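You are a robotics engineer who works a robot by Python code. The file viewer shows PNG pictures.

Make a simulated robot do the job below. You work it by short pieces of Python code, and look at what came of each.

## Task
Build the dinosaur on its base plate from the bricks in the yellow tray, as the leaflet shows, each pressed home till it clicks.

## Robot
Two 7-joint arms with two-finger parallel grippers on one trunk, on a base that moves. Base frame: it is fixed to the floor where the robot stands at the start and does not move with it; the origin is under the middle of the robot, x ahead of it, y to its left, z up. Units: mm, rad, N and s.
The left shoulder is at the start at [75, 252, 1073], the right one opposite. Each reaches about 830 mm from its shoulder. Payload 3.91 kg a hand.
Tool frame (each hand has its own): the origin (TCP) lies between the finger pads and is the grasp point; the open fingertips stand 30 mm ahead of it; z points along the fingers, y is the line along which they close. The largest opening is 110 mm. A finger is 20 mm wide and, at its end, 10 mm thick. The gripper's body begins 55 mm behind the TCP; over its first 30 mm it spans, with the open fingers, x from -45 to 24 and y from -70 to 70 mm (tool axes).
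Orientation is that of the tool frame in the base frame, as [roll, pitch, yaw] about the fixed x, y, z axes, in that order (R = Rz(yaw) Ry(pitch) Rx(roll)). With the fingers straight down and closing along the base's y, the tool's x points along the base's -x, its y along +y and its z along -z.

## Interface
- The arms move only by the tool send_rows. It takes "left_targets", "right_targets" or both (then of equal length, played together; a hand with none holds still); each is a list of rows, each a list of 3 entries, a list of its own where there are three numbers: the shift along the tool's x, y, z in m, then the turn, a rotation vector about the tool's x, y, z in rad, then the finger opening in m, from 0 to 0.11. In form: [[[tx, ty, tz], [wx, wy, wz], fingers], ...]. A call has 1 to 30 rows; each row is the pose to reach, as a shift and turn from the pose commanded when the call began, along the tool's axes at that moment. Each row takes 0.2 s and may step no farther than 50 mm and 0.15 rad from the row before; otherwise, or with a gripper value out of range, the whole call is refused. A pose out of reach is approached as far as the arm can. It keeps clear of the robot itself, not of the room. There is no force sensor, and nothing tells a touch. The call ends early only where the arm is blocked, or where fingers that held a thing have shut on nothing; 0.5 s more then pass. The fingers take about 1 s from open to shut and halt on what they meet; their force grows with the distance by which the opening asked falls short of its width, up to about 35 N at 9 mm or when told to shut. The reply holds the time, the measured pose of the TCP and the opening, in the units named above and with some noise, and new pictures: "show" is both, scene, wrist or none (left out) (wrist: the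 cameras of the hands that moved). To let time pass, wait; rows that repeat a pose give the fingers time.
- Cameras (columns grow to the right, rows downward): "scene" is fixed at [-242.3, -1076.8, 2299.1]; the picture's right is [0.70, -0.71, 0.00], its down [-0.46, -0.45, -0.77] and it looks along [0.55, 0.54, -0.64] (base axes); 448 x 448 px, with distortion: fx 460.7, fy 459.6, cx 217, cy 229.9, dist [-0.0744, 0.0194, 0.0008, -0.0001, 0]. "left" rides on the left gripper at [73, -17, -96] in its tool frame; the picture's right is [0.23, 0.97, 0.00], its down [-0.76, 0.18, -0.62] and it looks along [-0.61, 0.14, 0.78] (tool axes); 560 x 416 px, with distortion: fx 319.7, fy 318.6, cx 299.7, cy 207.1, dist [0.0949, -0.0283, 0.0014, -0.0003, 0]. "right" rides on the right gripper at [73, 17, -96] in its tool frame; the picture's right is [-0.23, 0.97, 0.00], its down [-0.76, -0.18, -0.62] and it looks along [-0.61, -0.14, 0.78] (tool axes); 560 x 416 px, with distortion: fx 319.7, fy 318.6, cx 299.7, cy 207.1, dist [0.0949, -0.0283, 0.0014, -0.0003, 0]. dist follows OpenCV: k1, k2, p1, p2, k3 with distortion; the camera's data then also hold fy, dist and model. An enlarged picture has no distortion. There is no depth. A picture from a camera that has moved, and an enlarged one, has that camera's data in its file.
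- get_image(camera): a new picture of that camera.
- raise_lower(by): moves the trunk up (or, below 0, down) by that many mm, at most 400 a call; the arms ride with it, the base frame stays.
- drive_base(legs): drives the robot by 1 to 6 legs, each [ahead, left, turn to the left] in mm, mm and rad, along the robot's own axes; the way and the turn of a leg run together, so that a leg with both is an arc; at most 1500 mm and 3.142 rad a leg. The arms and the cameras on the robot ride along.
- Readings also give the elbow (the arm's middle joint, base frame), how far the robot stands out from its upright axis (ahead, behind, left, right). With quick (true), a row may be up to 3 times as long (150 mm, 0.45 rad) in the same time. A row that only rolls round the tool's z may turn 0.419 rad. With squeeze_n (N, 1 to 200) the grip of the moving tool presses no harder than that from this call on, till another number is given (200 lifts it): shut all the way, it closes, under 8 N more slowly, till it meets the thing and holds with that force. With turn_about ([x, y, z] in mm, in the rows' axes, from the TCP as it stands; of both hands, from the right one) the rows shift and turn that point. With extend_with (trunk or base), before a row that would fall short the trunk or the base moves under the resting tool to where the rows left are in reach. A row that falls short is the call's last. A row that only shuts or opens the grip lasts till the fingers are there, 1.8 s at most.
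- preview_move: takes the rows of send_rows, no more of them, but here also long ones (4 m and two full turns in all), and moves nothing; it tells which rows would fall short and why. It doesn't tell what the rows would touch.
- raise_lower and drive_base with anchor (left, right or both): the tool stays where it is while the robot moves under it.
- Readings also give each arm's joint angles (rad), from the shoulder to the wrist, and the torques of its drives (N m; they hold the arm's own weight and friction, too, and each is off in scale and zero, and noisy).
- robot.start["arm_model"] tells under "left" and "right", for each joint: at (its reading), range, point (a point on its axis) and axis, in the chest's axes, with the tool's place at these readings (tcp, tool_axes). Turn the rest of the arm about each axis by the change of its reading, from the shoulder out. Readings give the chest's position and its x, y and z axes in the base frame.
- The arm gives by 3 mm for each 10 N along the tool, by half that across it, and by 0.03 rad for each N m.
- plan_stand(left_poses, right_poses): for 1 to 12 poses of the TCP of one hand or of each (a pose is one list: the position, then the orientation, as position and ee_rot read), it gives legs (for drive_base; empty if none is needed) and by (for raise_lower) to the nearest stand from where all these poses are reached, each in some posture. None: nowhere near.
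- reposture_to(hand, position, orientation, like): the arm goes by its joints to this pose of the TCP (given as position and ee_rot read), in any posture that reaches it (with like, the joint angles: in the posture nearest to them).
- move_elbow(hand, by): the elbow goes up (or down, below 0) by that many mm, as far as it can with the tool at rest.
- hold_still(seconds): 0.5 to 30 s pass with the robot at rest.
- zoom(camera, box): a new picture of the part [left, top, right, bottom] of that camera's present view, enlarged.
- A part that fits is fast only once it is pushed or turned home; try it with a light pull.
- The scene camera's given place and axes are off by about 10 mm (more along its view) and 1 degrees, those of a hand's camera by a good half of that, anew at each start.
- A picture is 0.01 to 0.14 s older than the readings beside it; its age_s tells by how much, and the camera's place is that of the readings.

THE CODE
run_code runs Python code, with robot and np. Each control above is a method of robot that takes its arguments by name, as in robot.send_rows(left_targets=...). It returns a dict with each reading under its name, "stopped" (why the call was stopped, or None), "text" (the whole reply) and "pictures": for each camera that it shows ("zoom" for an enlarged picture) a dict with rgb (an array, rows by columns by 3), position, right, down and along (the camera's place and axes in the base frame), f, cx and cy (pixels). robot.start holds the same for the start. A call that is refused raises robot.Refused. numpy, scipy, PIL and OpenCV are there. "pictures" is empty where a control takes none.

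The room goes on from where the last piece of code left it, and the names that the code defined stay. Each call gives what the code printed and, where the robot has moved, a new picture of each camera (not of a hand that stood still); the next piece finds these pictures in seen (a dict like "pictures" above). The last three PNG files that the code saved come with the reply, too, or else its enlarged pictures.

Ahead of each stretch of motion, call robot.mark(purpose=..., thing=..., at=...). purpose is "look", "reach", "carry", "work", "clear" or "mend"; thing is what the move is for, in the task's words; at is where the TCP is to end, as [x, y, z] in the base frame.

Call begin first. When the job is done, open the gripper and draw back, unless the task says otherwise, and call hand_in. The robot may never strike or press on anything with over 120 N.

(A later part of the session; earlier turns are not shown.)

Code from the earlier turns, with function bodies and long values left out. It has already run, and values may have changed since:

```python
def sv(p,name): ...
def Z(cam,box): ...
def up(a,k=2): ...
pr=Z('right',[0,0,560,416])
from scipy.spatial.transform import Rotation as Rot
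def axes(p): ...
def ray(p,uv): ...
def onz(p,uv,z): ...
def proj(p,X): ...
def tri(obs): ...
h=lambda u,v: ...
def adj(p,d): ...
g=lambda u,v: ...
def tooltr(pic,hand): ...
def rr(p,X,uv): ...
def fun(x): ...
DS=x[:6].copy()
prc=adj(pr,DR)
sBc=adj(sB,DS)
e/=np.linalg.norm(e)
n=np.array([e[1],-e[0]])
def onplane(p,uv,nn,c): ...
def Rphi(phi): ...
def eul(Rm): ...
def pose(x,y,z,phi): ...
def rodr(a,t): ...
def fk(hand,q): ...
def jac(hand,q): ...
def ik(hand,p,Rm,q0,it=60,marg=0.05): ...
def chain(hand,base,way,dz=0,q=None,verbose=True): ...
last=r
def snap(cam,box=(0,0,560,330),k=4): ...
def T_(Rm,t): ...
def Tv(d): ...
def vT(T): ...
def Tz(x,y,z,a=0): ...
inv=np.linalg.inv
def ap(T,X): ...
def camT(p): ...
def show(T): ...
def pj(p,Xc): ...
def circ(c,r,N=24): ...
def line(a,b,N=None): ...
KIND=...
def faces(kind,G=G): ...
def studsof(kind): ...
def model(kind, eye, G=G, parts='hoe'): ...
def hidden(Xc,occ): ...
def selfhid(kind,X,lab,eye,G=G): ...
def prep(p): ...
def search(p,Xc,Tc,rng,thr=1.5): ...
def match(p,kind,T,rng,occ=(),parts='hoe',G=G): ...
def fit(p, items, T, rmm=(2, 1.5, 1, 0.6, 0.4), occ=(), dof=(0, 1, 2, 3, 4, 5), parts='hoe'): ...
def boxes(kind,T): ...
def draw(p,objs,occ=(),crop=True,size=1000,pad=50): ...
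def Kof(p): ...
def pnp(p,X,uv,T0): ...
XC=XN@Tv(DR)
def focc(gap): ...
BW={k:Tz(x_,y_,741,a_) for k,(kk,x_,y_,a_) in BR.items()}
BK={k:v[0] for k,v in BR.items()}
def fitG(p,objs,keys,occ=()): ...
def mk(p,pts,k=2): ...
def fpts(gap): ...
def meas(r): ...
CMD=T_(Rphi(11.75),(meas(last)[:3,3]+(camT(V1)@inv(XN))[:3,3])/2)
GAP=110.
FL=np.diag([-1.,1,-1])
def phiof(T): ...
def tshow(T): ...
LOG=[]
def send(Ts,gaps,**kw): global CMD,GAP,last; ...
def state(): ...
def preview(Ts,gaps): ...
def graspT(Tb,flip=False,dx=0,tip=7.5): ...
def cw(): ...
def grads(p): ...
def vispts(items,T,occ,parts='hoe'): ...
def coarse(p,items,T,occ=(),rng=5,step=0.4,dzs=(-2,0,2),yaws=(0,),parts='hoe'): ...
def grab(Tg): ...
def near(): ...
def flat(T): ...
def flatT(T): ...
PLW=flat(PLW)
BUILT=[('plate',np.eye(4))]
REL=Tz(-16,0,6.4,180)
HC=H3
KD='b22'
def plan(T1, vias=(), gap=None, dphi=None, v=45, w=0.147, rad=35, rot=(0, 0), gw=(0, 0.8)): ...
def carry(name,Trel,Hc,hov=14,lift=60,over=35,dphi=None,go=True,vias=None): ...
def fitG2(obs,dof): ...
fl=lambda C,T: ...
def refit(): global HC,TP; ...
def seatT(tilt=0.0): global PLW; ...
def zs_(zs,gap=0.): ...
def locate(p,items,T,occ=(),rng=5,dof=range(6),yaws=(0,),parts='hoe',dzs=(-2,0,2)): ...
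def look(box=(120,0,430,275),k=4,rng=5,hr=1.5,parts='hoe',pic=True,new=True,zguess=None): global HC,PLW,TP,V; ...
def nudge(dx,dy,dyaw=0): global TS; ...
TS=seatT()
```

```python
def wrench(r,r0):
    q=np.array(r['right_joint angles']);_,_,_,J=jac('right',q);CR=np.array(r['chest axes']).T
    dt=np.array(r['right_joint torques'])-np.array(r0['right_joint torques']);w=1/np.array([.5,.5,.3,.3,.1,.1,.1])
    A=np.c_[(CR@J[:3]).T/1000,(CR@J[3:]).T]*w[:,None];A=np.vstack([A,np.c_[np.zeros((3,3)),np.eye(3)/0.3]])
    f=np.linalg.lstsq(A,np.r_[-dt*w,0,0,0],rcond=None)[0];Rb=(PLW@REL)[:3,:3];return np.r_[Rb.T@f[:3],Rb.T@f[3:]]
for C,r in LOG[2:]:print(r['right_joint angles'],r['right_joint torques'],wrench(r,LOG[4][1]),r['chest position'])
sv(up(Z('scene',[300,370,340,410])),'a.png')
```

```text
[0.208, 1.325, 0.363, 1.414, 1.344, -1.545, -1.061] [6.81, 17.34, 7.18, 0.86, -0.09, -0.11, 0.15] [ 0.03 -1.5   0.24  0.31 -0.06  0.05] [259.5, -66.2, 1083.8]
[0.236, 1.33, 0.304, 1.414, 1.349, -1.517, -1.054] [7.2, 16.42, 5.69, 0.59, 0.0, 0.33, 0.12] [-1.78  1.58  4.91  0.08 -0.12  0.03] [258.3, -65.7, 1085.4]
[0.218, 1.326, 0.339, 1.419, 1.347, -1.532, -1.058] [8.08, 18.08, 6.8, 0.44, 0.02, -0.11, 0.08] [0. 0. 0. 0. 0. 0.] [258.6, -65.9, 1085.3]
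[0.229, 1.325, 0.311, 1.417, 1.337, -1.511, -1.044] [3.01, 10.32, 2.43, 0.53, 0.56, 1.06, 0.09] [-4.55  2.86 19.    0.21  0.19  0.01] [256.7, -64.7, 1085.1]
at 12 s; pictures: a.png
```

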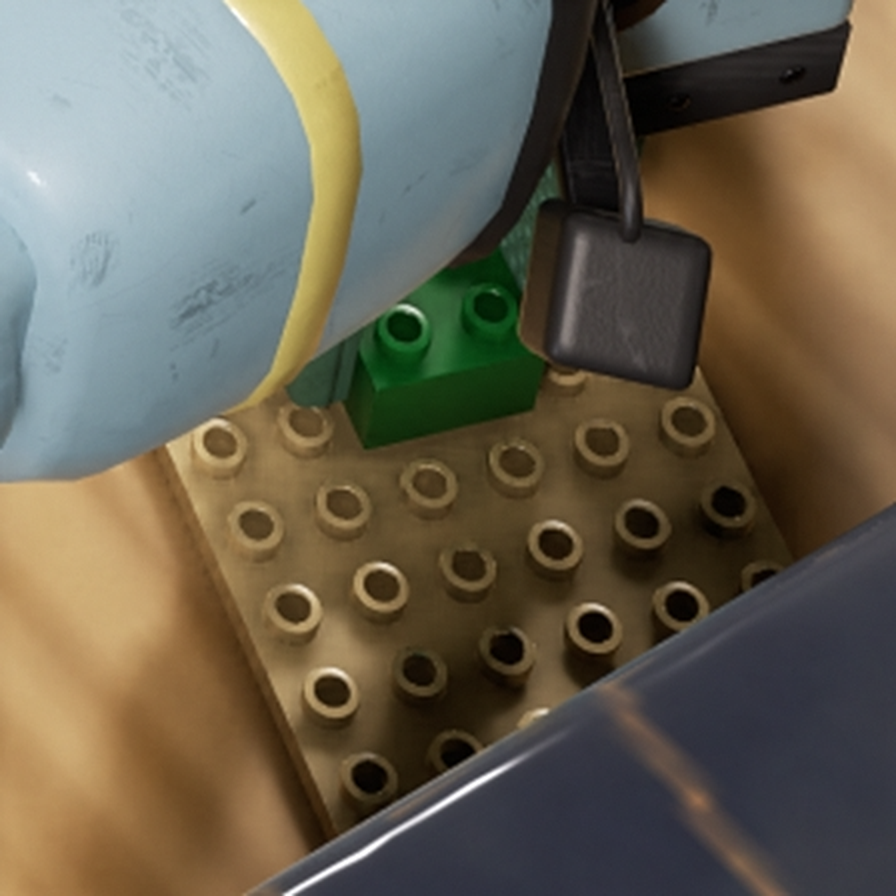

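```python
def rel(dx,dy,dz):
    T=TS.copy();T[:3,3]+=(PLW@REL)[:3,:3]@[dx,dy,dz];return T
R0=LOG[4][1]
send([rel(-0.3,-0.9,-8),rel(-0.5,-1.5,-11),rel(-0.5,-2,-14)],[0.]*3);print(wrench(last,R0));E=look(zguess=2)
```

```text
t 12.8 rows 3 stopped None cmd [ 703.58 -663.81  764.69    0.      0.     58.95] meas-cmd [ 0.4 -0.2 15.3] [-0.03  0.06  0.25] gap 30.4
[-2.86  7.44 25.73  0.26 -0.28  0.03]
held in tool [  0.08  -0.33 -37.28  -0.11  -0.87  -0.26] n 281/282 med 0.36px inl 0.85
plate [ 695.38 -677.94  720.83   -0.07    0.14 -121.19] n 1662/2215 med 0.40px inl 0.89
held rel. target [ 0.43 -0.02  0.14 -0.18 -0.74 -0.13]
at 13 s; pictures: scene, right, a.png
```

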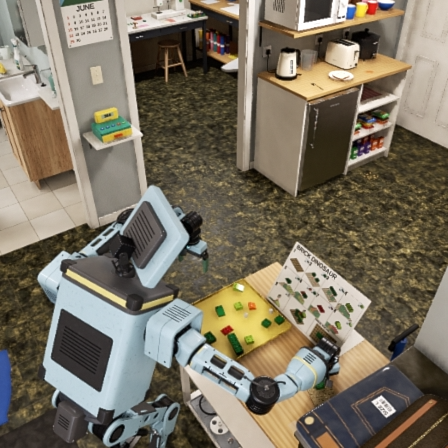

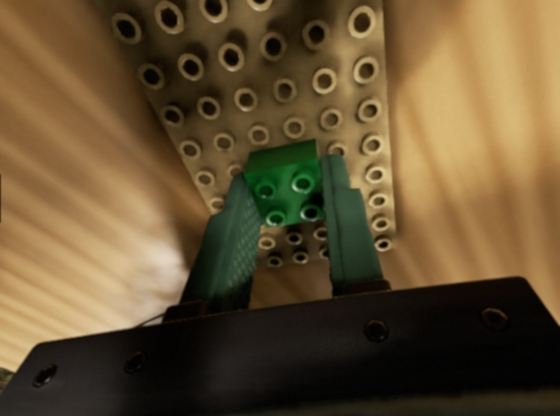

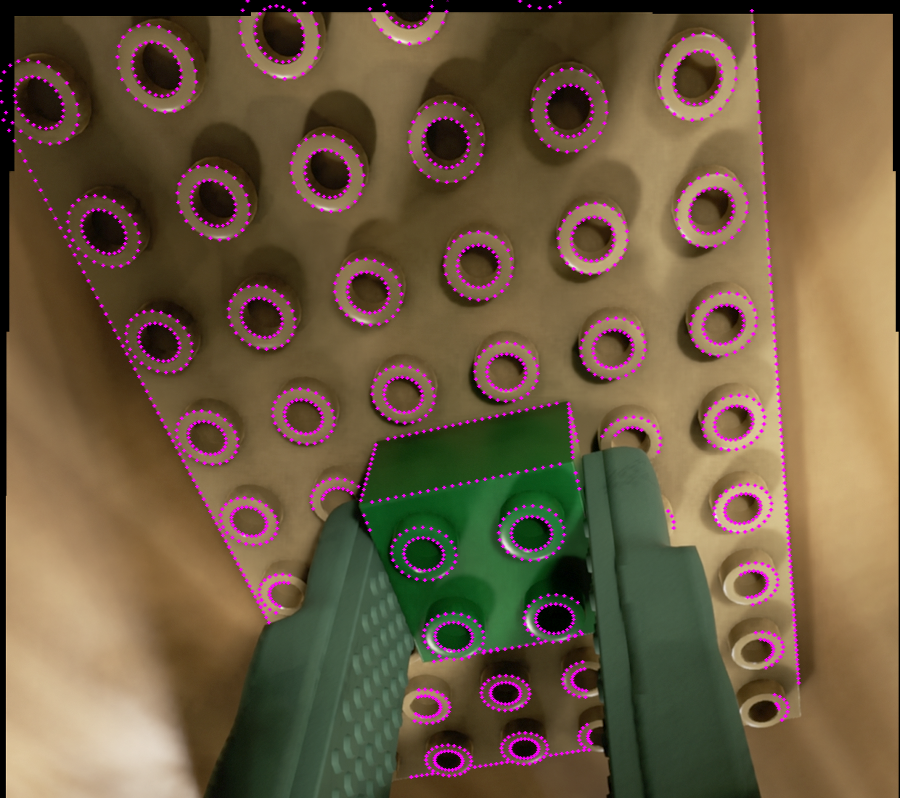

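```python
send([rel(-0.2,-1,-7),rel(0,-0.3,0),rel(0,-0.3,3)],[0.]*3);print(wrench(last,R0));E=look(zguess=1)
```

```text
t 13.9 rows 3 stopped None cmd [ 702.38 -662.5   781.69    0.      0.     58.95] meas-cmd [-0.3 -0.9  1.4] [0.09 0.06 0.25] gap 30.8
[-1.36 -0.2  -1.53  0.12 -0.13  0.08]
held in tool [  0.07  -0.3  -37.27  -0.05  -0.89  -0.24] n 282/285 med 0.34px inl 0.84
plate [ 694.18 -676.62  737.78   -0.06    0.17 -121.19] n 1649/2206 med 0.41px inl 0.90
held rel. target [ 0.42 -0.    0.19 -0.11 -0.72 -0.1 ]
at 14 s; pictures: scene, a.png
```

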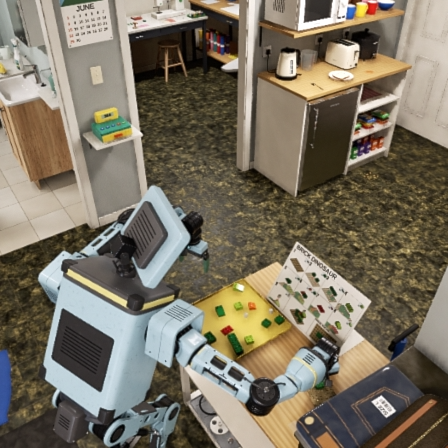

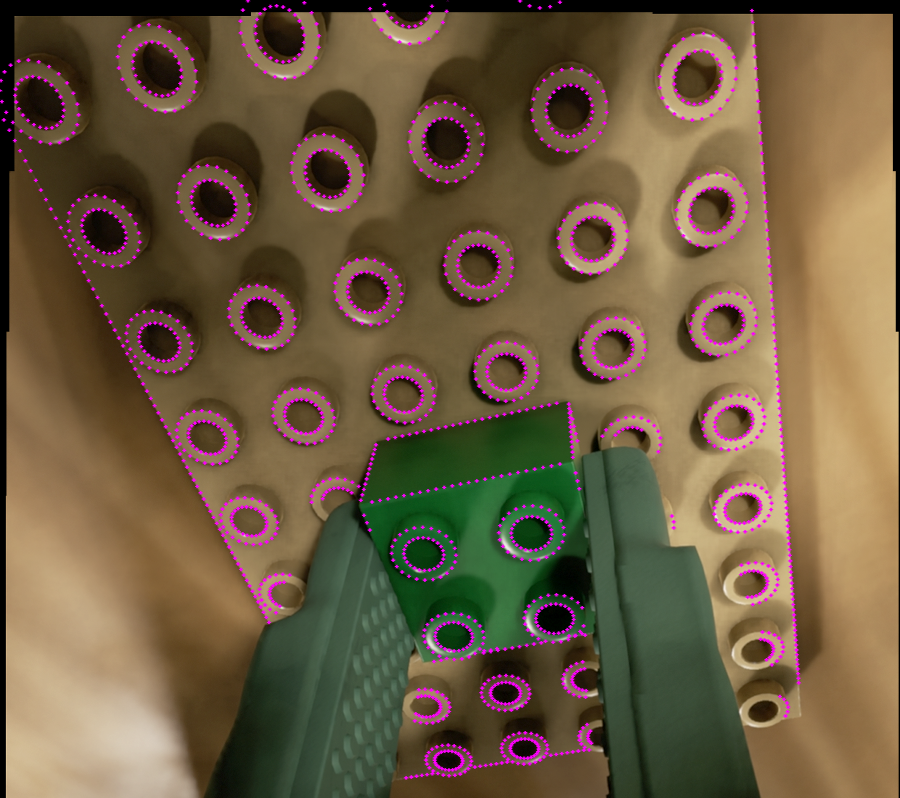

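```python
def bearing(p,uv):
    o,d=ray(p,uv);return o[:2],d[:2]/np.linalg.norm(d[:2])
for a_ in [(105,305),(5,388),(20,290)]:
    o1,d1=bearing(prc,h(*a_));o2,d2=bearing(sBc,h(697,790));t=np.linalg.solve(np.c_[d1,-d2],o2-o1);X=o1+d1*t[0];print(X,X@n,X@e)
Tt=fit(V,'b22',TP@REL,(0.5,0.4,0.3),focc(31),(0,1,2,5));print('level fit',show(inv(TP@REL)@Tt),fit.info)
def release_and_reach(done,name,Tg,gap=46,up_=45,hov=40,dphi=None,og=44,dy=-0.3):
    global BUILT
    T0=rel(0,dy,-0.7);robot.mark(purpose='clear',thing=done,at=(T0[:3,3]+[0,0,up_]).tolist())
    send([T0,T0],[0.,og]);BUILT.append((KD,REL.copy()))
    reach(name,Tg,gap,up_,hov,dphi)
def reach(name,Tg,gap=46,up_=45,hov=40,dphi=None):
    Th=Tz(0,0,hov)@Tg;z=CMD[2,3]+up_+20
    pl_=plan(Th,[np.r_[CMD[:2,3],z],np.r_[Th[:2,3],max(Th[2,3]+30,z-50)]],gap=gap,dphi=dphi,rot=(30,0),gw=(0.2,0.8));t=preview(*pl_)
    if 'would fall short' not in t:
        robot.mark(purpose='reach',thing=name,at=Tg[:3,3].tolist());send(*pl_);state()
def see(k,box=(180,20,400,240),others=(),yaws=(-2,0,2)):
    global V
    V=snap('right',box,4);fs=[]
    for kk in (k,)+tuple(others):
        rd=BK[kk]=='rnd'
        T=locate(V,BK[kk],inv(cw())@flat(BW[kk]),focc(GAP),rng=6,dof=(0,1,2) if rd else (0,1,2,5),yaws=(0,) if rd else yaws,dzs=(-3,0,3));print(kk,show(cw()@T),'was',show(BW[kk]),fit.info);BW[kk]=cw()@T;fs.append((BK[kk],T))
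    sv(draw(V,fs,focc(GAP),crop=False,size=800),'a.png')
PLW=flat(cw()@TP);PLW[2,3]=734.9
for k in ['gB','gC','limeA','w2','gslope','orange','lslope','g26','red']:BW[k]=Tz(-2,-2.5,0.5)@BW[k]
release_and_reach('dark green 2x2 brick (rear leg)','dark green 2x2 brick (front leg)',graspT(BW['gB']));see('gB')
```

```text
[ 419.01 -767.34] 563.6795669610528 -668.3203269694151
[ 417.82 -767.9 ] 562.6235851320356 -669.1034046756076
[ 389.65 -781.07] 537.6492788850918 -687.6234415855271
level fit [-0.07  0.09  0.43  0.    0.   -0.03] n 282/285 med 0.47px inl 0.77
t 14.5 rows 2 stopped None cmd [ 702.39 -662.5   777.99    0.      0.     58.95] meas-cmd [ 0.3 -0.4  1.8] [0.09 0.06 0.25] gap 43.6
every row is in reach
t 17.4 rows 12 stopped None cmd [ 792.23 -329.23  816.95    0.      0.      1.63] meas-cmd [-1.9 -2.4  1.4] [ 0.09 -0.11  0.39] gap 46.6
q [-0.442, 2.363, 0.483, 1.696, 1.976, -0.916, 0.737] elbow uvz [ 673. -359. 1186.] chest [259.4, -65.9, 1082.4] tau [17.64, 5.03, 5.45, -3.49, 0.03, 0.03, 0.18]
gB [ 793.69 -325.31  740.39   -0.      0.      1.65] was [ 792.23 -329.23  739.45    0.      0.      1.63] n 364/364 med 0.35px inl 0.92
at 17 s; pictures: scene, right, a.png
```

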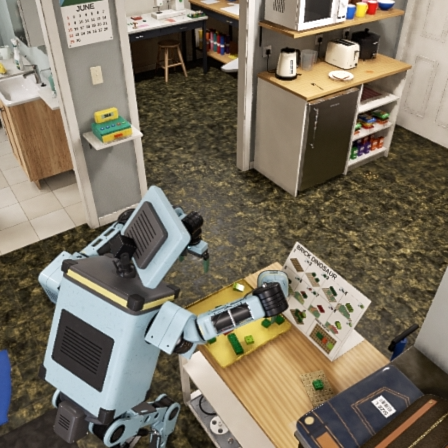

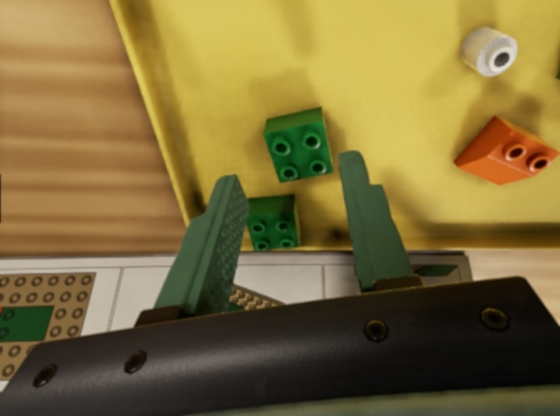

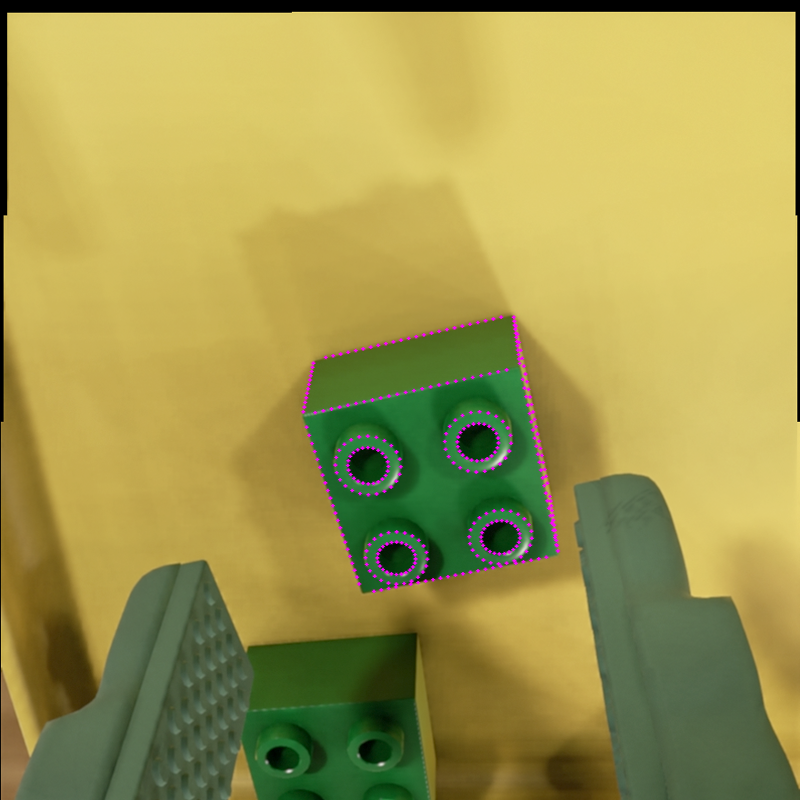

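```python
sD=Z('scene',[272,392,328,448]);im=up(sD);sv((255*(im/255.)**0.6).astype(np.uint8),'a.png')
im=up(pr['rgb'][:260,:220],4);sv((255*(im/255.)**0.5).astype(np.uint8),'b.png')
```

```text
at 17 s; pictures: a.png, b.png
```

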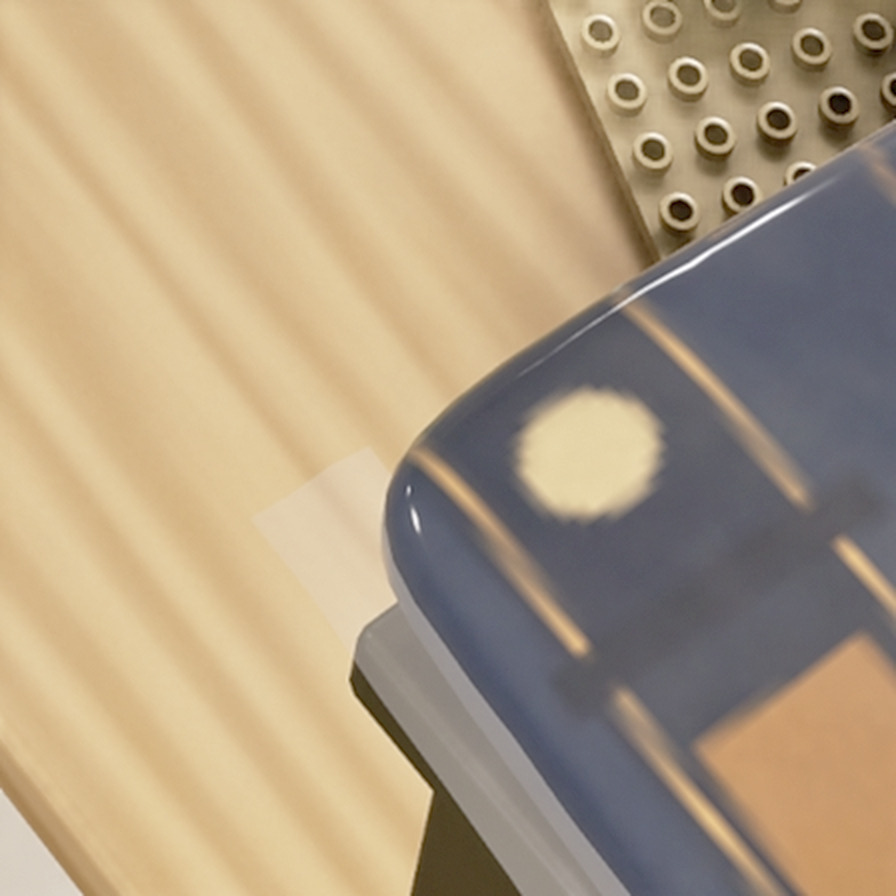

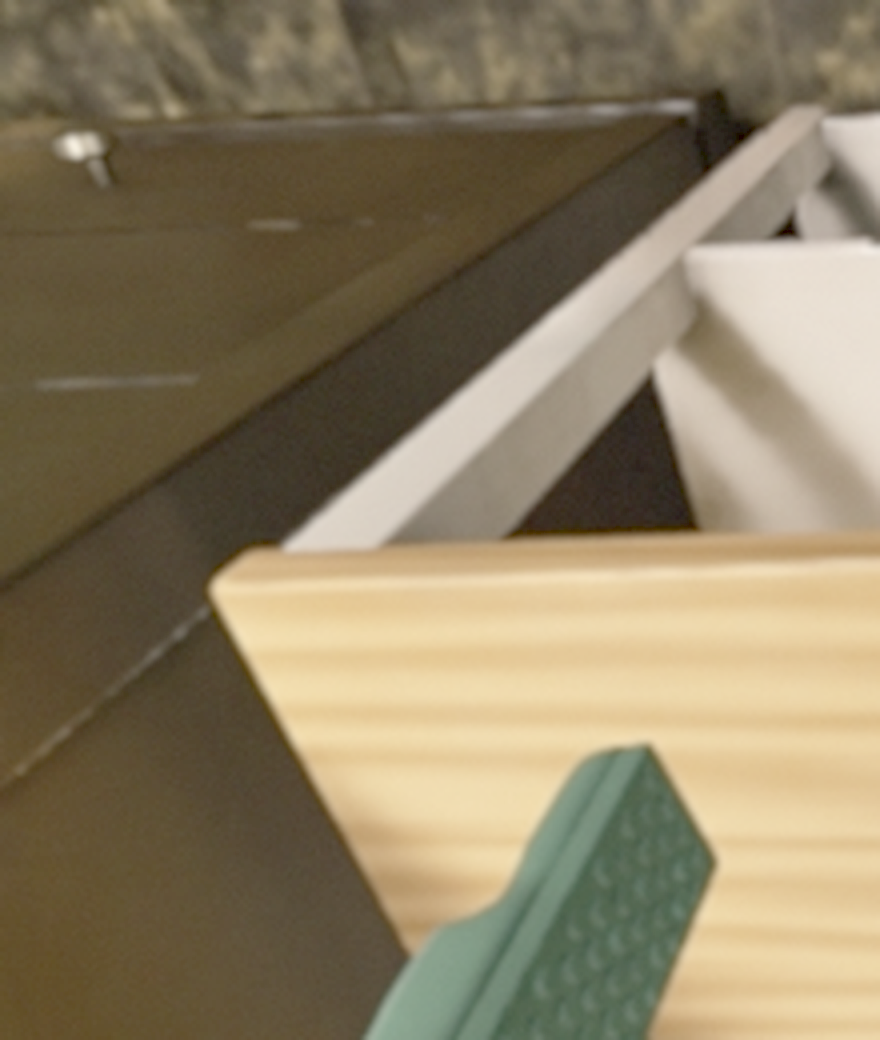

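```python
sDc=adj(sD,DS);q4=lambda u,v:((u-1.5)/4,(v-1.5)/4)
print('check plate stud',onz(sDc,h(678,211),745.5),ap(PLW,[56,-40,10.6]))
for a_ in [(2,586),(350,348)]:
  for b_ in [(433,792),(411,890)]:
    o1,d1=bearing(prc,q4(*a_));o2,d2=bearing(sDc,h(*b_));t=np.linalg.solve(np.c_[d1,-d2],o2-o1);X=o1+d1*t[0];print(X,X@n,X@e)
o2,d2=bearing(sDc,h(350,682));t=np.linalg.solve(np.c_[e-n,-d2],o2-X);o,d=ray(sDc,h(350,682));print('overhang',t[0],o+d*t[1]/np.linalg.norm(d[:2]))
Y=onz(prc,q4(720,90),0);print('plinth',Y[:2]@n,Y[:2]@e)
```

```text
check plate stud [ 626.22 -702.45  745.5 ] [ 630.96 -703.81  745.5 ]
[ 386.42 -784.82] 535.2331914617872 -691.9425323917629
[ 386.4  -784.73] 535.1957522719448 -691.8675035293127
[ 387.19 -784.46] 535.9113657877234 -691.4427002406476
[ 387.17 -784.38] 535.8737247890934 -691.3676951968595
overhang 13.830182872798385 [ 376.37 -768.07  970.48]
plinth 537.8306028070726 -695.5866910729626
at 17 s; pictures: none, as the robot has not moved
```

```python
def plan(T1,vias=(),gap=None,dphi=None,v=46,w=0.147,rad=35,rot=(0,0),gw=(0,0.8),me=5):
    pts=[CMD[:3,3]]+[np.array(a,float) for a in vias]+[T1[:3,3]];D=[pts[0]]
    for i in range(1,len(pts)-1):
        a,b,c=pts[i-1:i+2];la,lc=np.linalg.norm(a-b),np.linalg.norm(c-b)
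        A=b+(a-b)*min(rad/la,0.5);C=b+(c-b)*min(rad/lc,0.5 if i<len(pts)-2 else 0.7)
        D+=[(1-t)**2*A+2*t*(1-t)*b+t*t*C for t in np.linspace(0,1,12)]
    D=np.array(D+[pts[-1]]);sl=np.r_[0,np.cumsum(np.linalg.norm(np.diff(D,axis=0),axis=1)+1e-9)];Ln=sl[-1]
    d0=(phiof(T1)-phiof(CMD)+180)%360-180
    if dphi is not None:d0+=360*round((dphi-d0)/360)
    Rz=lambda a:Rot.from_euler('z',np.radians(a)).as_matrix()
    rest=Rot.from_matrix((Rz(d0)@CMD[:3,:3]).T@T1[:3,:3]).as_rotvec();sm=lambda x:np.sin(np.clip(x,0,1)*np.pi/2)**2
    for N in range(2,31):
        i=np.arange(N);vel=np.minimum(sm((i+0.9)/min(3,N/2)),sm((N-i-0.4)/min(me,N*0.6)));s=np.cumsum(vel)/vel.sum()
        wv=((s*Ln>rot[0])&(np.r_[0,s[:-1]]*Ln<Ln-rot[1])).astype(float);ii=np.nonzero(wv)[0]
        if len(ii)==0:continue
        wv[ii[[0,-1]]]=0.6;sr=np.cumsum(wv)/wv.sum()
        if np.diff(np.r_[0,s]).max()*Ln<=v and np.diff(np.r_[0,sr]).max()*abs(np.radians(d0))<=w:break
    Ts=[T_(Rz(d0*b)@CMD[:3,:3]@Rot.from_rotvec(rest*b).as_matrix(),[np.interp(a*Ln,sl,D[:,j]) for j in range(3)]) for a,b in zip(s,sr)]
    gap=GAP if gap is None else gap
    return Ts,list(GAP+(gap-GAP)*np.clip((s-gw[0])/(gw[1]-gw[0]),0,1))
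FT=T_(FL,[0,0,0])
def level(Hc): return inv(FT@XC)@flat(FT@XC@Hc)
def look(box=(120,0,430,275),k=4,rng=5,hr=1.5,parts='hoe',pic=True,new=True,zguess=None):
    global V,HC,TP,PLW,H6
    if new:V=snap('right',box,k)
    gp=last['right_finger_gap'];oc=focc(gp);rd=KD=='rnd'
    H6=locate(V,KD,HC,oc,rng=hr,dof=range(5) if rd else range(6));print('held in tool 6d',show(FT@XC@H6),fit.info)
    HC=fit(V,KD,level(H6),(0.7,0.5,0.4,0.3),oc,(0,1,2) if rd else (0,1,2,5)) if np.abs(show(FT@XC@H6)[3:5]-[0,-0.5]).max()<1.2 else H6
    nx,ny,hh=KIND[KD];hb=[(HC,(-nx*8-.5,-ny*8-.5,0),(nx*8+.5,ny*8+.5,hh+3))] if KD[0]!='s' else boxes(KD,HC)
    T0=inv(cw())@PLW
    if zguess is not None:T0=T0@Tz(0,0,(inv(T0@REL)@HC)[2,3]-zguess)
    TP=locate(V,BUILT,T0,oc+hb,rng=rng,parts=parts,dzs=np.arange(-4.5,4.6,1.5));print('plate',show(cw()@TP),fit.info)
    E=inv(TP@REL)@HC;print('held rel. target',show(E))
    if pic:sv(draw(V,[(k_,TP@T) for k_,T in BUILT]+[(KD,HC)],oc,crop=False,size=900),'a.png')
    return E
def pick(k,**kw):
    global KD,HC
    grab(graspT(BW[k],**kw));KD=BK[k];HC=inv(cw())@BW[k]
    w=15.5 if KD=='rnd' else 31.5
    assert w-3<last['right_finger_gap']<w+1
pick('gB');REL=Tz(48,0,6.4,180)
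carry('dark green 2x2 brick (front leg)',REL,HC,hov=9,over=45);R0=last;E=look(hr=4)
```

```text
t 19.1 rows 5 stopped None cmd [ 793.69 -325.31  777.89    0.      0.      1.65] meas-cmd [-1.1 -1.   2.8] [ 0.21 -0.06  0.29] gap 30.7
every row is in reach
t 22.6 rows 15 stopped None cmd [ 669.32 -717.68  787.8     0.      0.     58.81] meas-cmd [-1.6 -0.   0.3] [ 0.15 -0.06 -0.07] gap 30.7
q [0.068, 1.246, 0.597, 1.335, 1.272, -1.587, -1.229] elbow uvz [ 490. -543.  983.] chest [259.4, -65.9, 1082.2] tau [6.92, 17.96, 6.74, 1.1, -0.03, 0.07, 0.19]
held in tool 6d [ -0.82  -0.28 -38.45  -0.02  -0.17  -0.21] n 282/286 med 0.56px inl 0.77
plate [ 693.02 -675.22  736.32   -0.12    0.06 -121.32] n 1172/1472 med 0.57px inl 0.83
held rel. target [-1.43 -2.08  6.64 -0.12  0.06 -0.06]
at 23 s; pictures: scene, right, a.png
```

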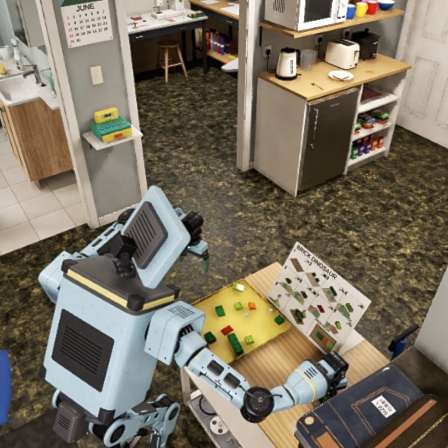

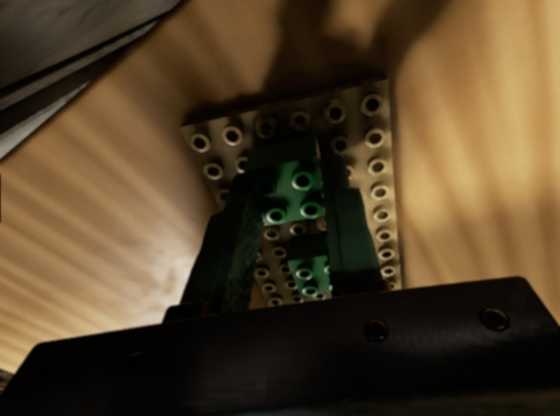

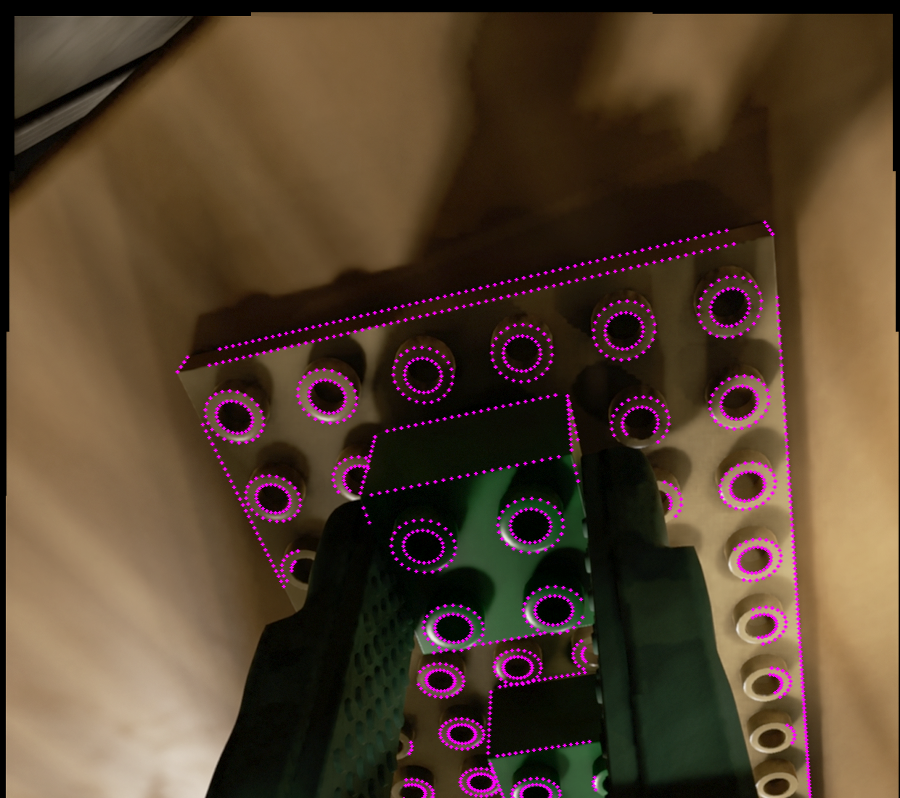

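```python
def align(z=5.8,**kw):
    global TS
    TS=seatT();z0=(inv(TP@REL)@HC)[2,3];Tm=rel(0,0,(z0+z)/2);Tm[:2,3]=0.7*Tm[:2,3]+0.3*CMD[:2,3]
    send([Tm,rel(0,0,z)],[0.,0.]);return look(zguess=z,rng=3,**kw)
E=align()
```

```text
t 23.2 rows 2 stopped None cmd [ 668.28 -715.36  786.97    0.      0.     58.87] meas-cmd [-1.7 -0.8 -0.1] [ 0.15 -0.06 -0.01] gap 30.7
held in tool 6d [ -0.81  -0.31 -38.45  -0.08  -0.2   -0.29] n 282/286 med 0.55px inl 0.81
plate [ 692.39 -674.31  736.63   -0.11    0.07 -121.2 ] n 1139/1440 med 0.58px inl 0.83
held rel. target [-0.45 -0.91  5.52 -0.11  0.07 -0.18]
at 23 s; pictures: scene, a.png
```

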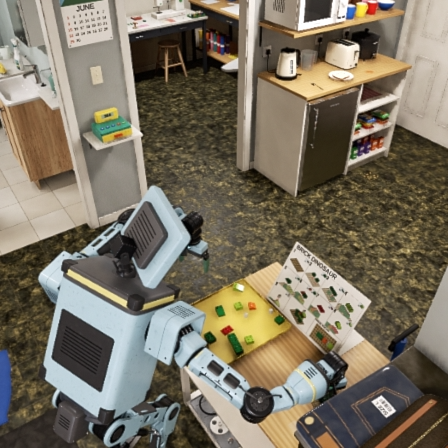

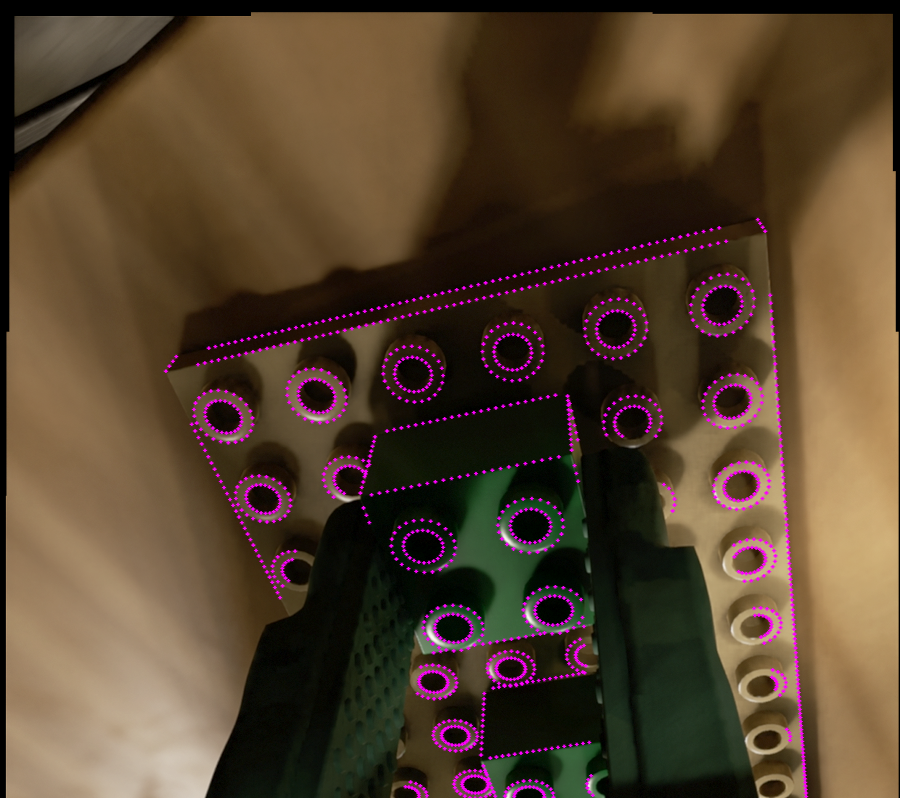

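```python
def press(name,depth=15,ky=0.06,**kw):
    global TS,R0,SG
    R0=last;TS=seatT();robot.mark(purpose='work',thing=name,at=TS[:3,3].tolist())
    SG=np.sign((PLW@REL)[:3,1]@[-0.85,0.53,0]);z0=(inv(TP@REL)@HC)[2,3]
    zz=[min(z0,max(5.2,z0-1.5)),4.3,2,-2]+list(np.linspace(-2,-depth,int(np.ceil((depth-2)/4.5))+1)[1:])
    Ts=[]
    for z in zz:
        T=rel(0,0,z);T[:3,3]+=np.array([0.85,-0.53,0])*ky*max(0,3-z);Ts.append(T)
    send(Ts,[0.]*len(zz));print('F',wrench(last,R0));return look(zguess=2,rng=3,**kw)
E=press('dark green 2x2 brick (front leg)')
```

```text
t 25.1 rows 7 stopped None cmd [ 668.64 -715.06  766.45    0.      0.     59.04] meas-cmd [-1.3  0.4 15.7] [ 0.21 -0.06  0.11] gap 30.7
F [-2.3   6.89 23.79  0.03  0.2   0.07]
held in tool 6d [ -0.79  -0.27 -38.47  -0.02  -0.2   -0.25] n 279/286 med 0.57px inl 0.77
plate [ 693.24 -674.7   721.56   -0.15    0.21 -121.17] n 1042/1304 med 0.56px inl 0.84
held rel. target [-0.04 -0.11  0.07 -0.15  0.21 -0.05]
at 25 s; pictures: scene, right, a.png
```

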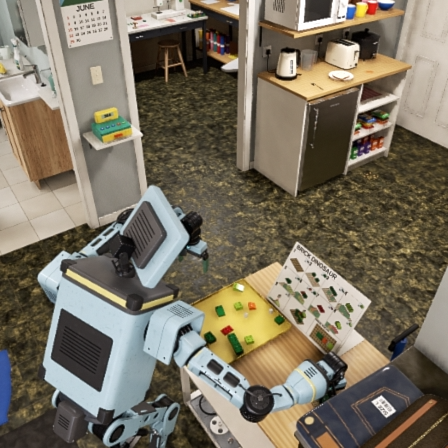

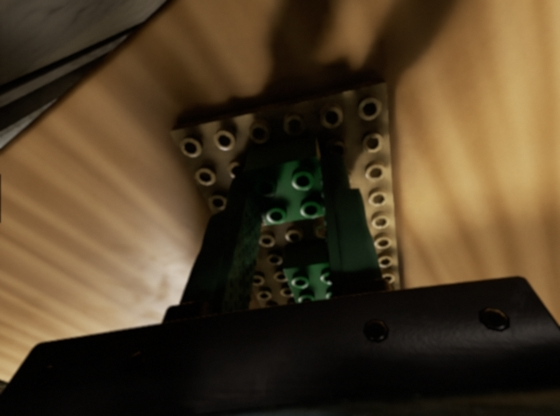

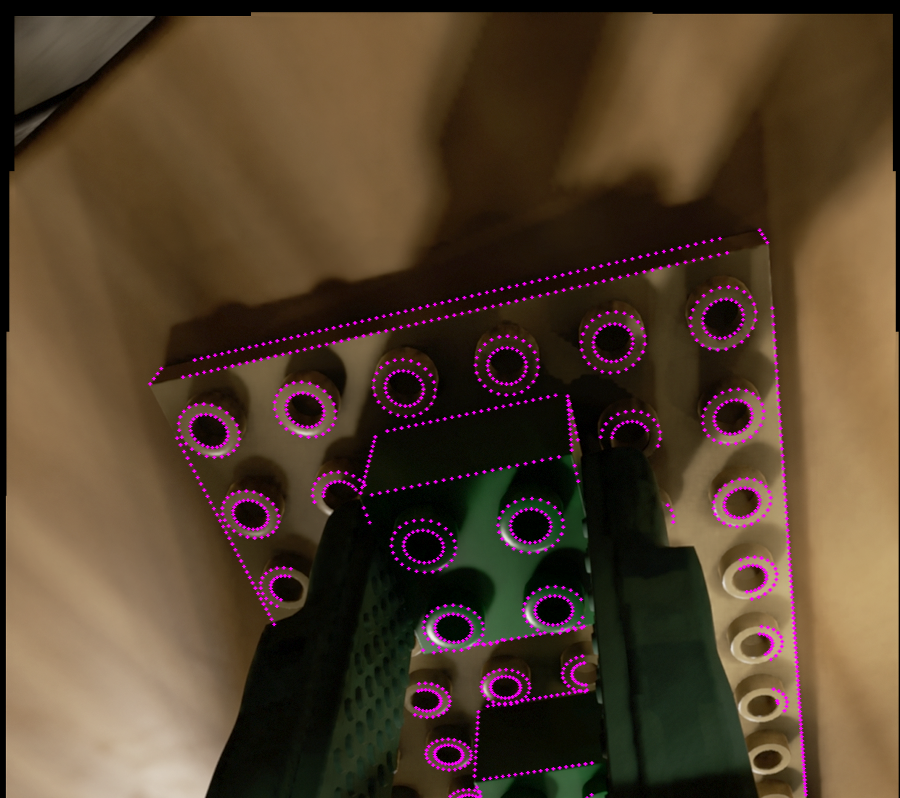

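```python
def pull(z=2.5,**kw):
    global PLW
    send([rel(0,-0.4*SG,(CMD[2,3]-TS[2,3])/2),rel(0,-0.2*SG,0),rel(0,-0.2*SG,z)],[0.]*3);zp=PLW[2,3];E=look(zguess=0.5,rng=3,**kw)
    print('plate lifted by',round((cw()@TP)[2,3]-zp,2));PLW=flat(cw()@TP);PLW[2,3]=zp;return E
E=pull()
if E[2,3]<0.7:
    release_and_reach('dark green 2x2 brick (front leg)','dark green 2x6 brick (body)',graspT(BW['g26']),dy=-0.2*SG);see('g26',box=(180,0,400,240))
```

```text
t 26.0 rows 3 stopped None cmd [ 667.9  -714.59  783.95    0.      0.     59.04] meas-cmd [-0.8 -0.4  1.6] [0.15 0.06 0.17] gap 30.7
held in tool 6d [ -0.73  -0.35 -38.57  -0.09  -0.2   -0.35] n 281/286 med 0.53px inl 0.81
plate [ 692.51 -674.27  739.05   -0.14    0.16 -121.18] n 1033/1301 med 0.56px inl 0.84
held rel. target [ 0.03 -0.12 -0.04 -0.14  0.16 -0.11]
plate lifted by 2.42
t 26.7 rows 2 stopped None cmd [ 667.9  -714.59  780.75    0.      0.     59.04] meas-cmd [-0.6 -1.2  4.3] [0.15 0.06 0.17] gap 44.3
every row is in reach
t 29.9 rows 14 stopped None cmd [ 620.93 -308.15  816.95    0.      0.     66.5 ] meas-cmd [-0.8 -2.   0.7] [ 0.02  0.23 -0.05] gap 44.3
q [-0.346, 2.049, 0.531, 2.354, 1.489, -1.073, 0.168] elbow uvz [ 630. -446. 1159.] chest [258.7, -65.3, 1084.7] tau [12.23, 5.43, 5.35, -0.55, -0.1, 0.05, 0.04]
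g26 [ 621.51 -304.45  740.98   -0.     -0.     66.35] was [ 620.93 -308.15  739.45    0.      0.     66.5 ] n 865/875 med 0.38px inl 0.87
at 30 s; pictures: scene, right, a.png
```

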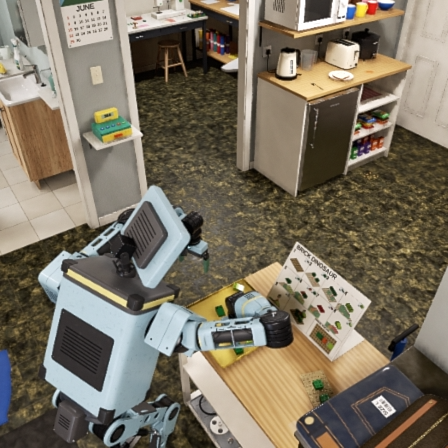

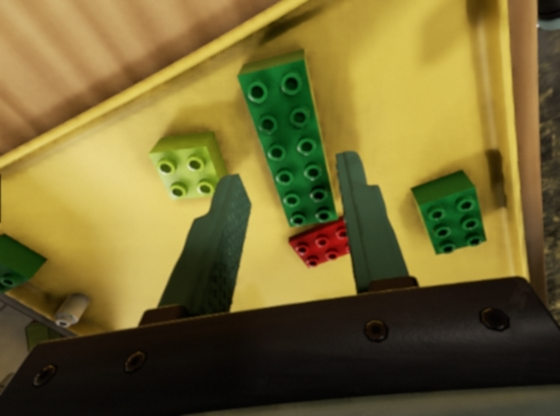

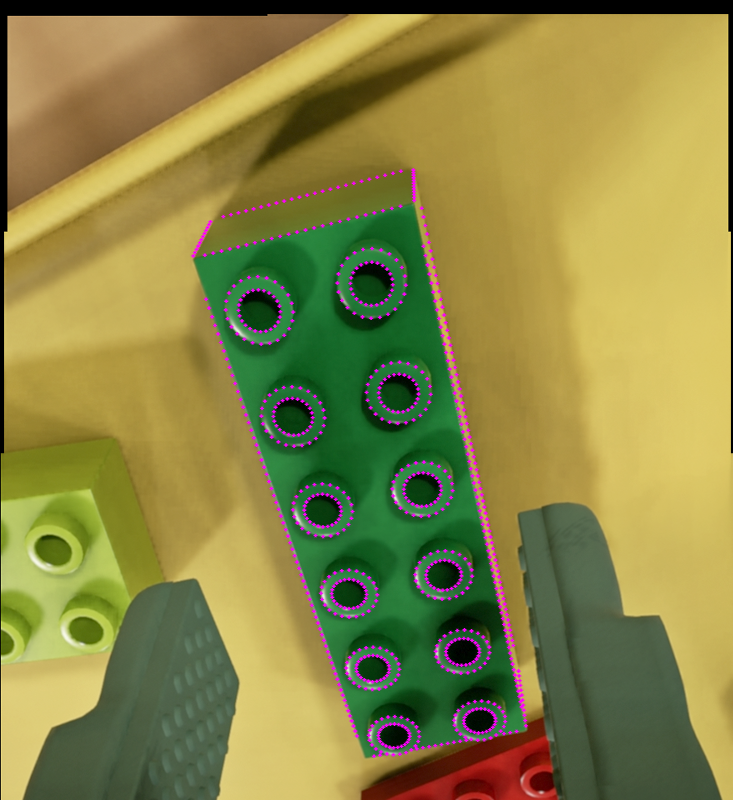

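```python
pick('g26',tip=4);REL=Tz(16,0,25.6,180);NM='dark green 2x6 brick (body)'
carry(NM,REL,HC,hov=10,over=40);E=look(hr=4)
```

```text
t 31.7 rows 5 stopped None cmd [ 621.51 -304.45  774.98    0.      0.     66.35] meas-cmd [-0.2 -0.6  1.3] [ 0.02  0.11 -0.2 ] gap 30.7
every row is in reach
t 34.9 rows 14 stopped None cmd [ 684.23 -687.95  806.23    0.      0.     58.82] meas-cmd [-1.6  0.7  2.5] [0.09 0.06 0.  ] gap 30.7
q [0.024, 1.314, 0.588, 1.417, 1.344, -1.581, -1.114] elbow uvz [ 501. -542. 1002.] chest [259.4, -66.3, 1082.9] tau [6.48, 16.06, 7.92, 0.84, -0.13, -0.09, 0.08]
held in tool 6d [ -0.94  -0.25 -34.06   0.08  -0.39   0.2 ] n 699/716 med 0.50px inl 0.85
plate [ 692.12 -674.96  734.75   -0.06    0.06 -121.43] n 1366/1431 med 0.45px inl 0.88
held rel. target [-0.44 -0.24 12.1  -0.06  0.06  0.42]
at 35 s; pictures: scene, right, a.png
```

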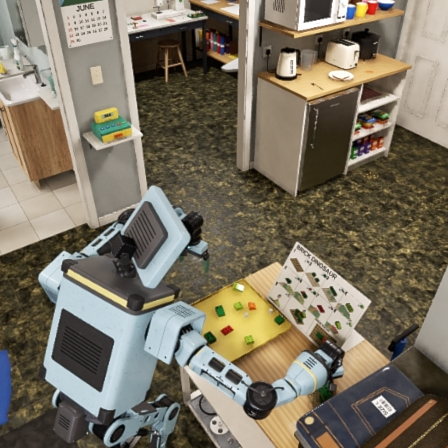

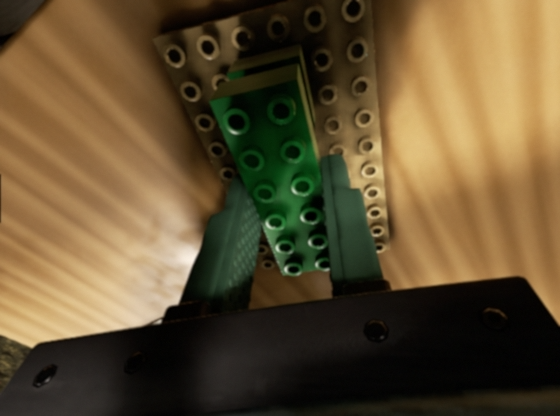

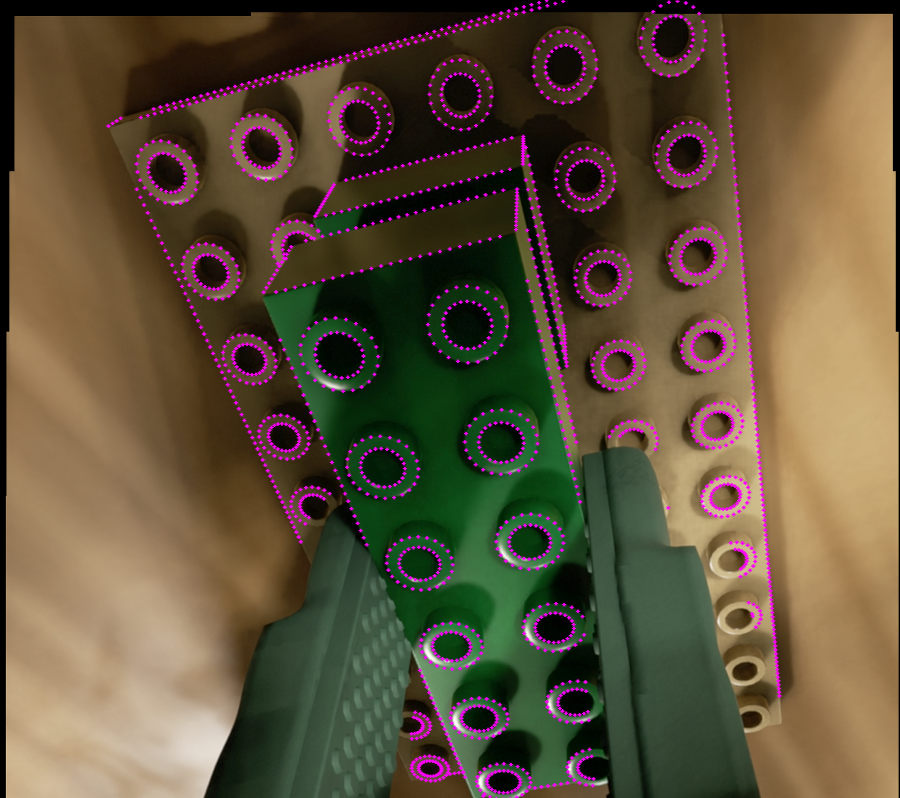

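```python
E=align()
if np.abs(E[:2,3]).max()<1.5:E=press(NM,depth=22)
```

```text
t 35.6 rows 2 stopped None cmd [ 684.26 -687.45  799.93    0.      0.     58.4 ] meas-cmd [-0.9  1.   2.6] [-0.03 -0.06  0.16] gap 30.7
held in tool 6d [ -0.96  -0.27 -34.05   0.02  -0.38   0.21] n 696/716 med 0.45px inl 0.86
plate [ 693.13 -675.15  735.54    0.02    0.06 -121.35] n 1284/1352 med 0.44px inl 0.84
held rel. target [-0.34  0.94  4.99  0.02  0.06 -0.07]
t 37.7 rows 9 stopped None cmd [ 686.52 -688.43  772.95    0.      0.     58.48] meas-cmd [-0.4  0.3 24. ] [0.21 0.17 0.  ] gap 30.7
F [-7.28 11.64 38.86  0.05  0.01 -0.03]
held in tool 6d [ -1.12  -0.26 -33.86  -0.06  -0.23   0.11] n 699/716 med 0.48px inl 0.83
plate [ 694.36 -675.58  713.5    -0.2     0.26 -121.36] n 1272/1367 med 0.49px inl 0.85
held rel. target [-0.21 -0.12  0.15 -0.2   0.26 -0.07]
at 38 s; pictures: scene, right, left, a.png
```

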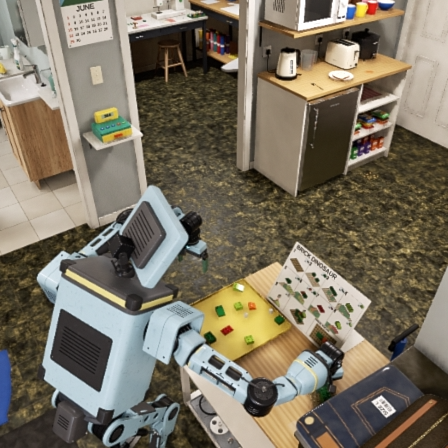

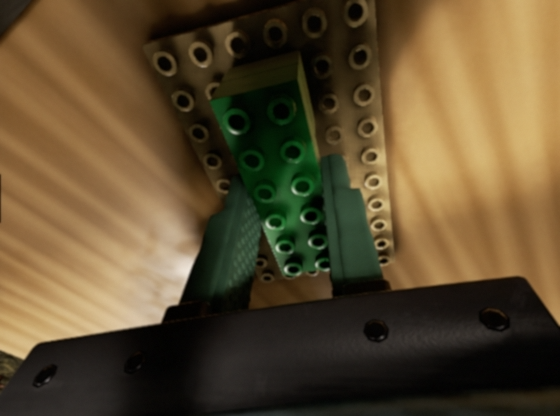

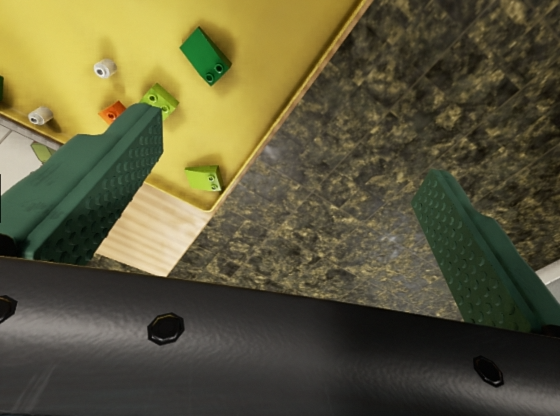

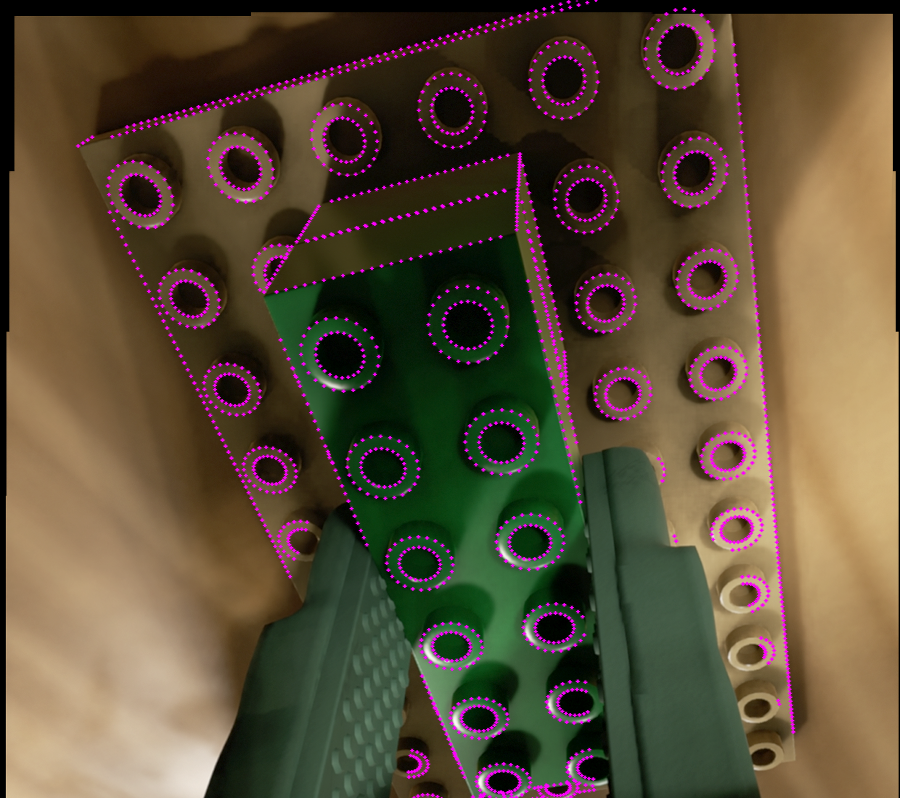

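```python
E=pull()
if E[2,3]<0.7:
    BW['limeB']=flat(BW['limeB'])@Tz(0,0,0,90);BW['limeB'][:2,3]+=[0.5,2.5]
    release_and_reach(NM,'lime 2x2 brick (back)',graspT(BW['limeB']),dy=-0.2*SG,gap=44);see('limeB')
```

```text
t 38.6 rows 3 stopped None cmd [ 685.42 -687.74  797.45    0.      0.     58.48] meas-cmd [-1.6 -0.4  0.4] [ 0.03 -0.06  0.06] gap 30.7
held in tool 6d [ -1.11  -0.3  -33.87  -0.06  -0.26   0.1 ] n 694/715 med 0.51px inl 0.81
plate [ 693.3  -674.94  737.99   -0.18    0.22 -121.36] n 1261/1362 med 0.46px inl 0.85
held rel. target [-0.22 -0.1   0.16 -0.18  0.22 -0.08]
plate lifted by 2.45
t 39.4 rows 2 stopped None cmd [ 685.42 -687.74  794.25    0.      0.     58.48] meas-cmd [-1.6 -1.9  0.4] [ 0.03 -0.06  0.06] gap 43.8
every row is in reach
t 42.6 rows 13 stopped None cmd [ 676.84 -333.59  817.22    0.      0.     61.6 ] meas-cmd [-1.7 -1.2  1.1] [-0.15 -0.06 -0.08] gap 43.8
q [-0.346, 2.058, 0.527, 2.155, 1.6, -1.056, 0.03] elbow uvz [ 631. -444. 1161.] chest [258.6, -66.5, 1083.9] tau [13.73, 6.26, 5.83, -0.47, 0.0, -0.02, 0.23]
limeB [ 677.18 -333.13  740.69    0.      0.     61.51] was [ 676.84 -333.59  739.72    0.      0.     61.6 ] n 363/364 med 0.28px inl 0.87
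at 43 s; pictures: scene, right, left, a.png
```

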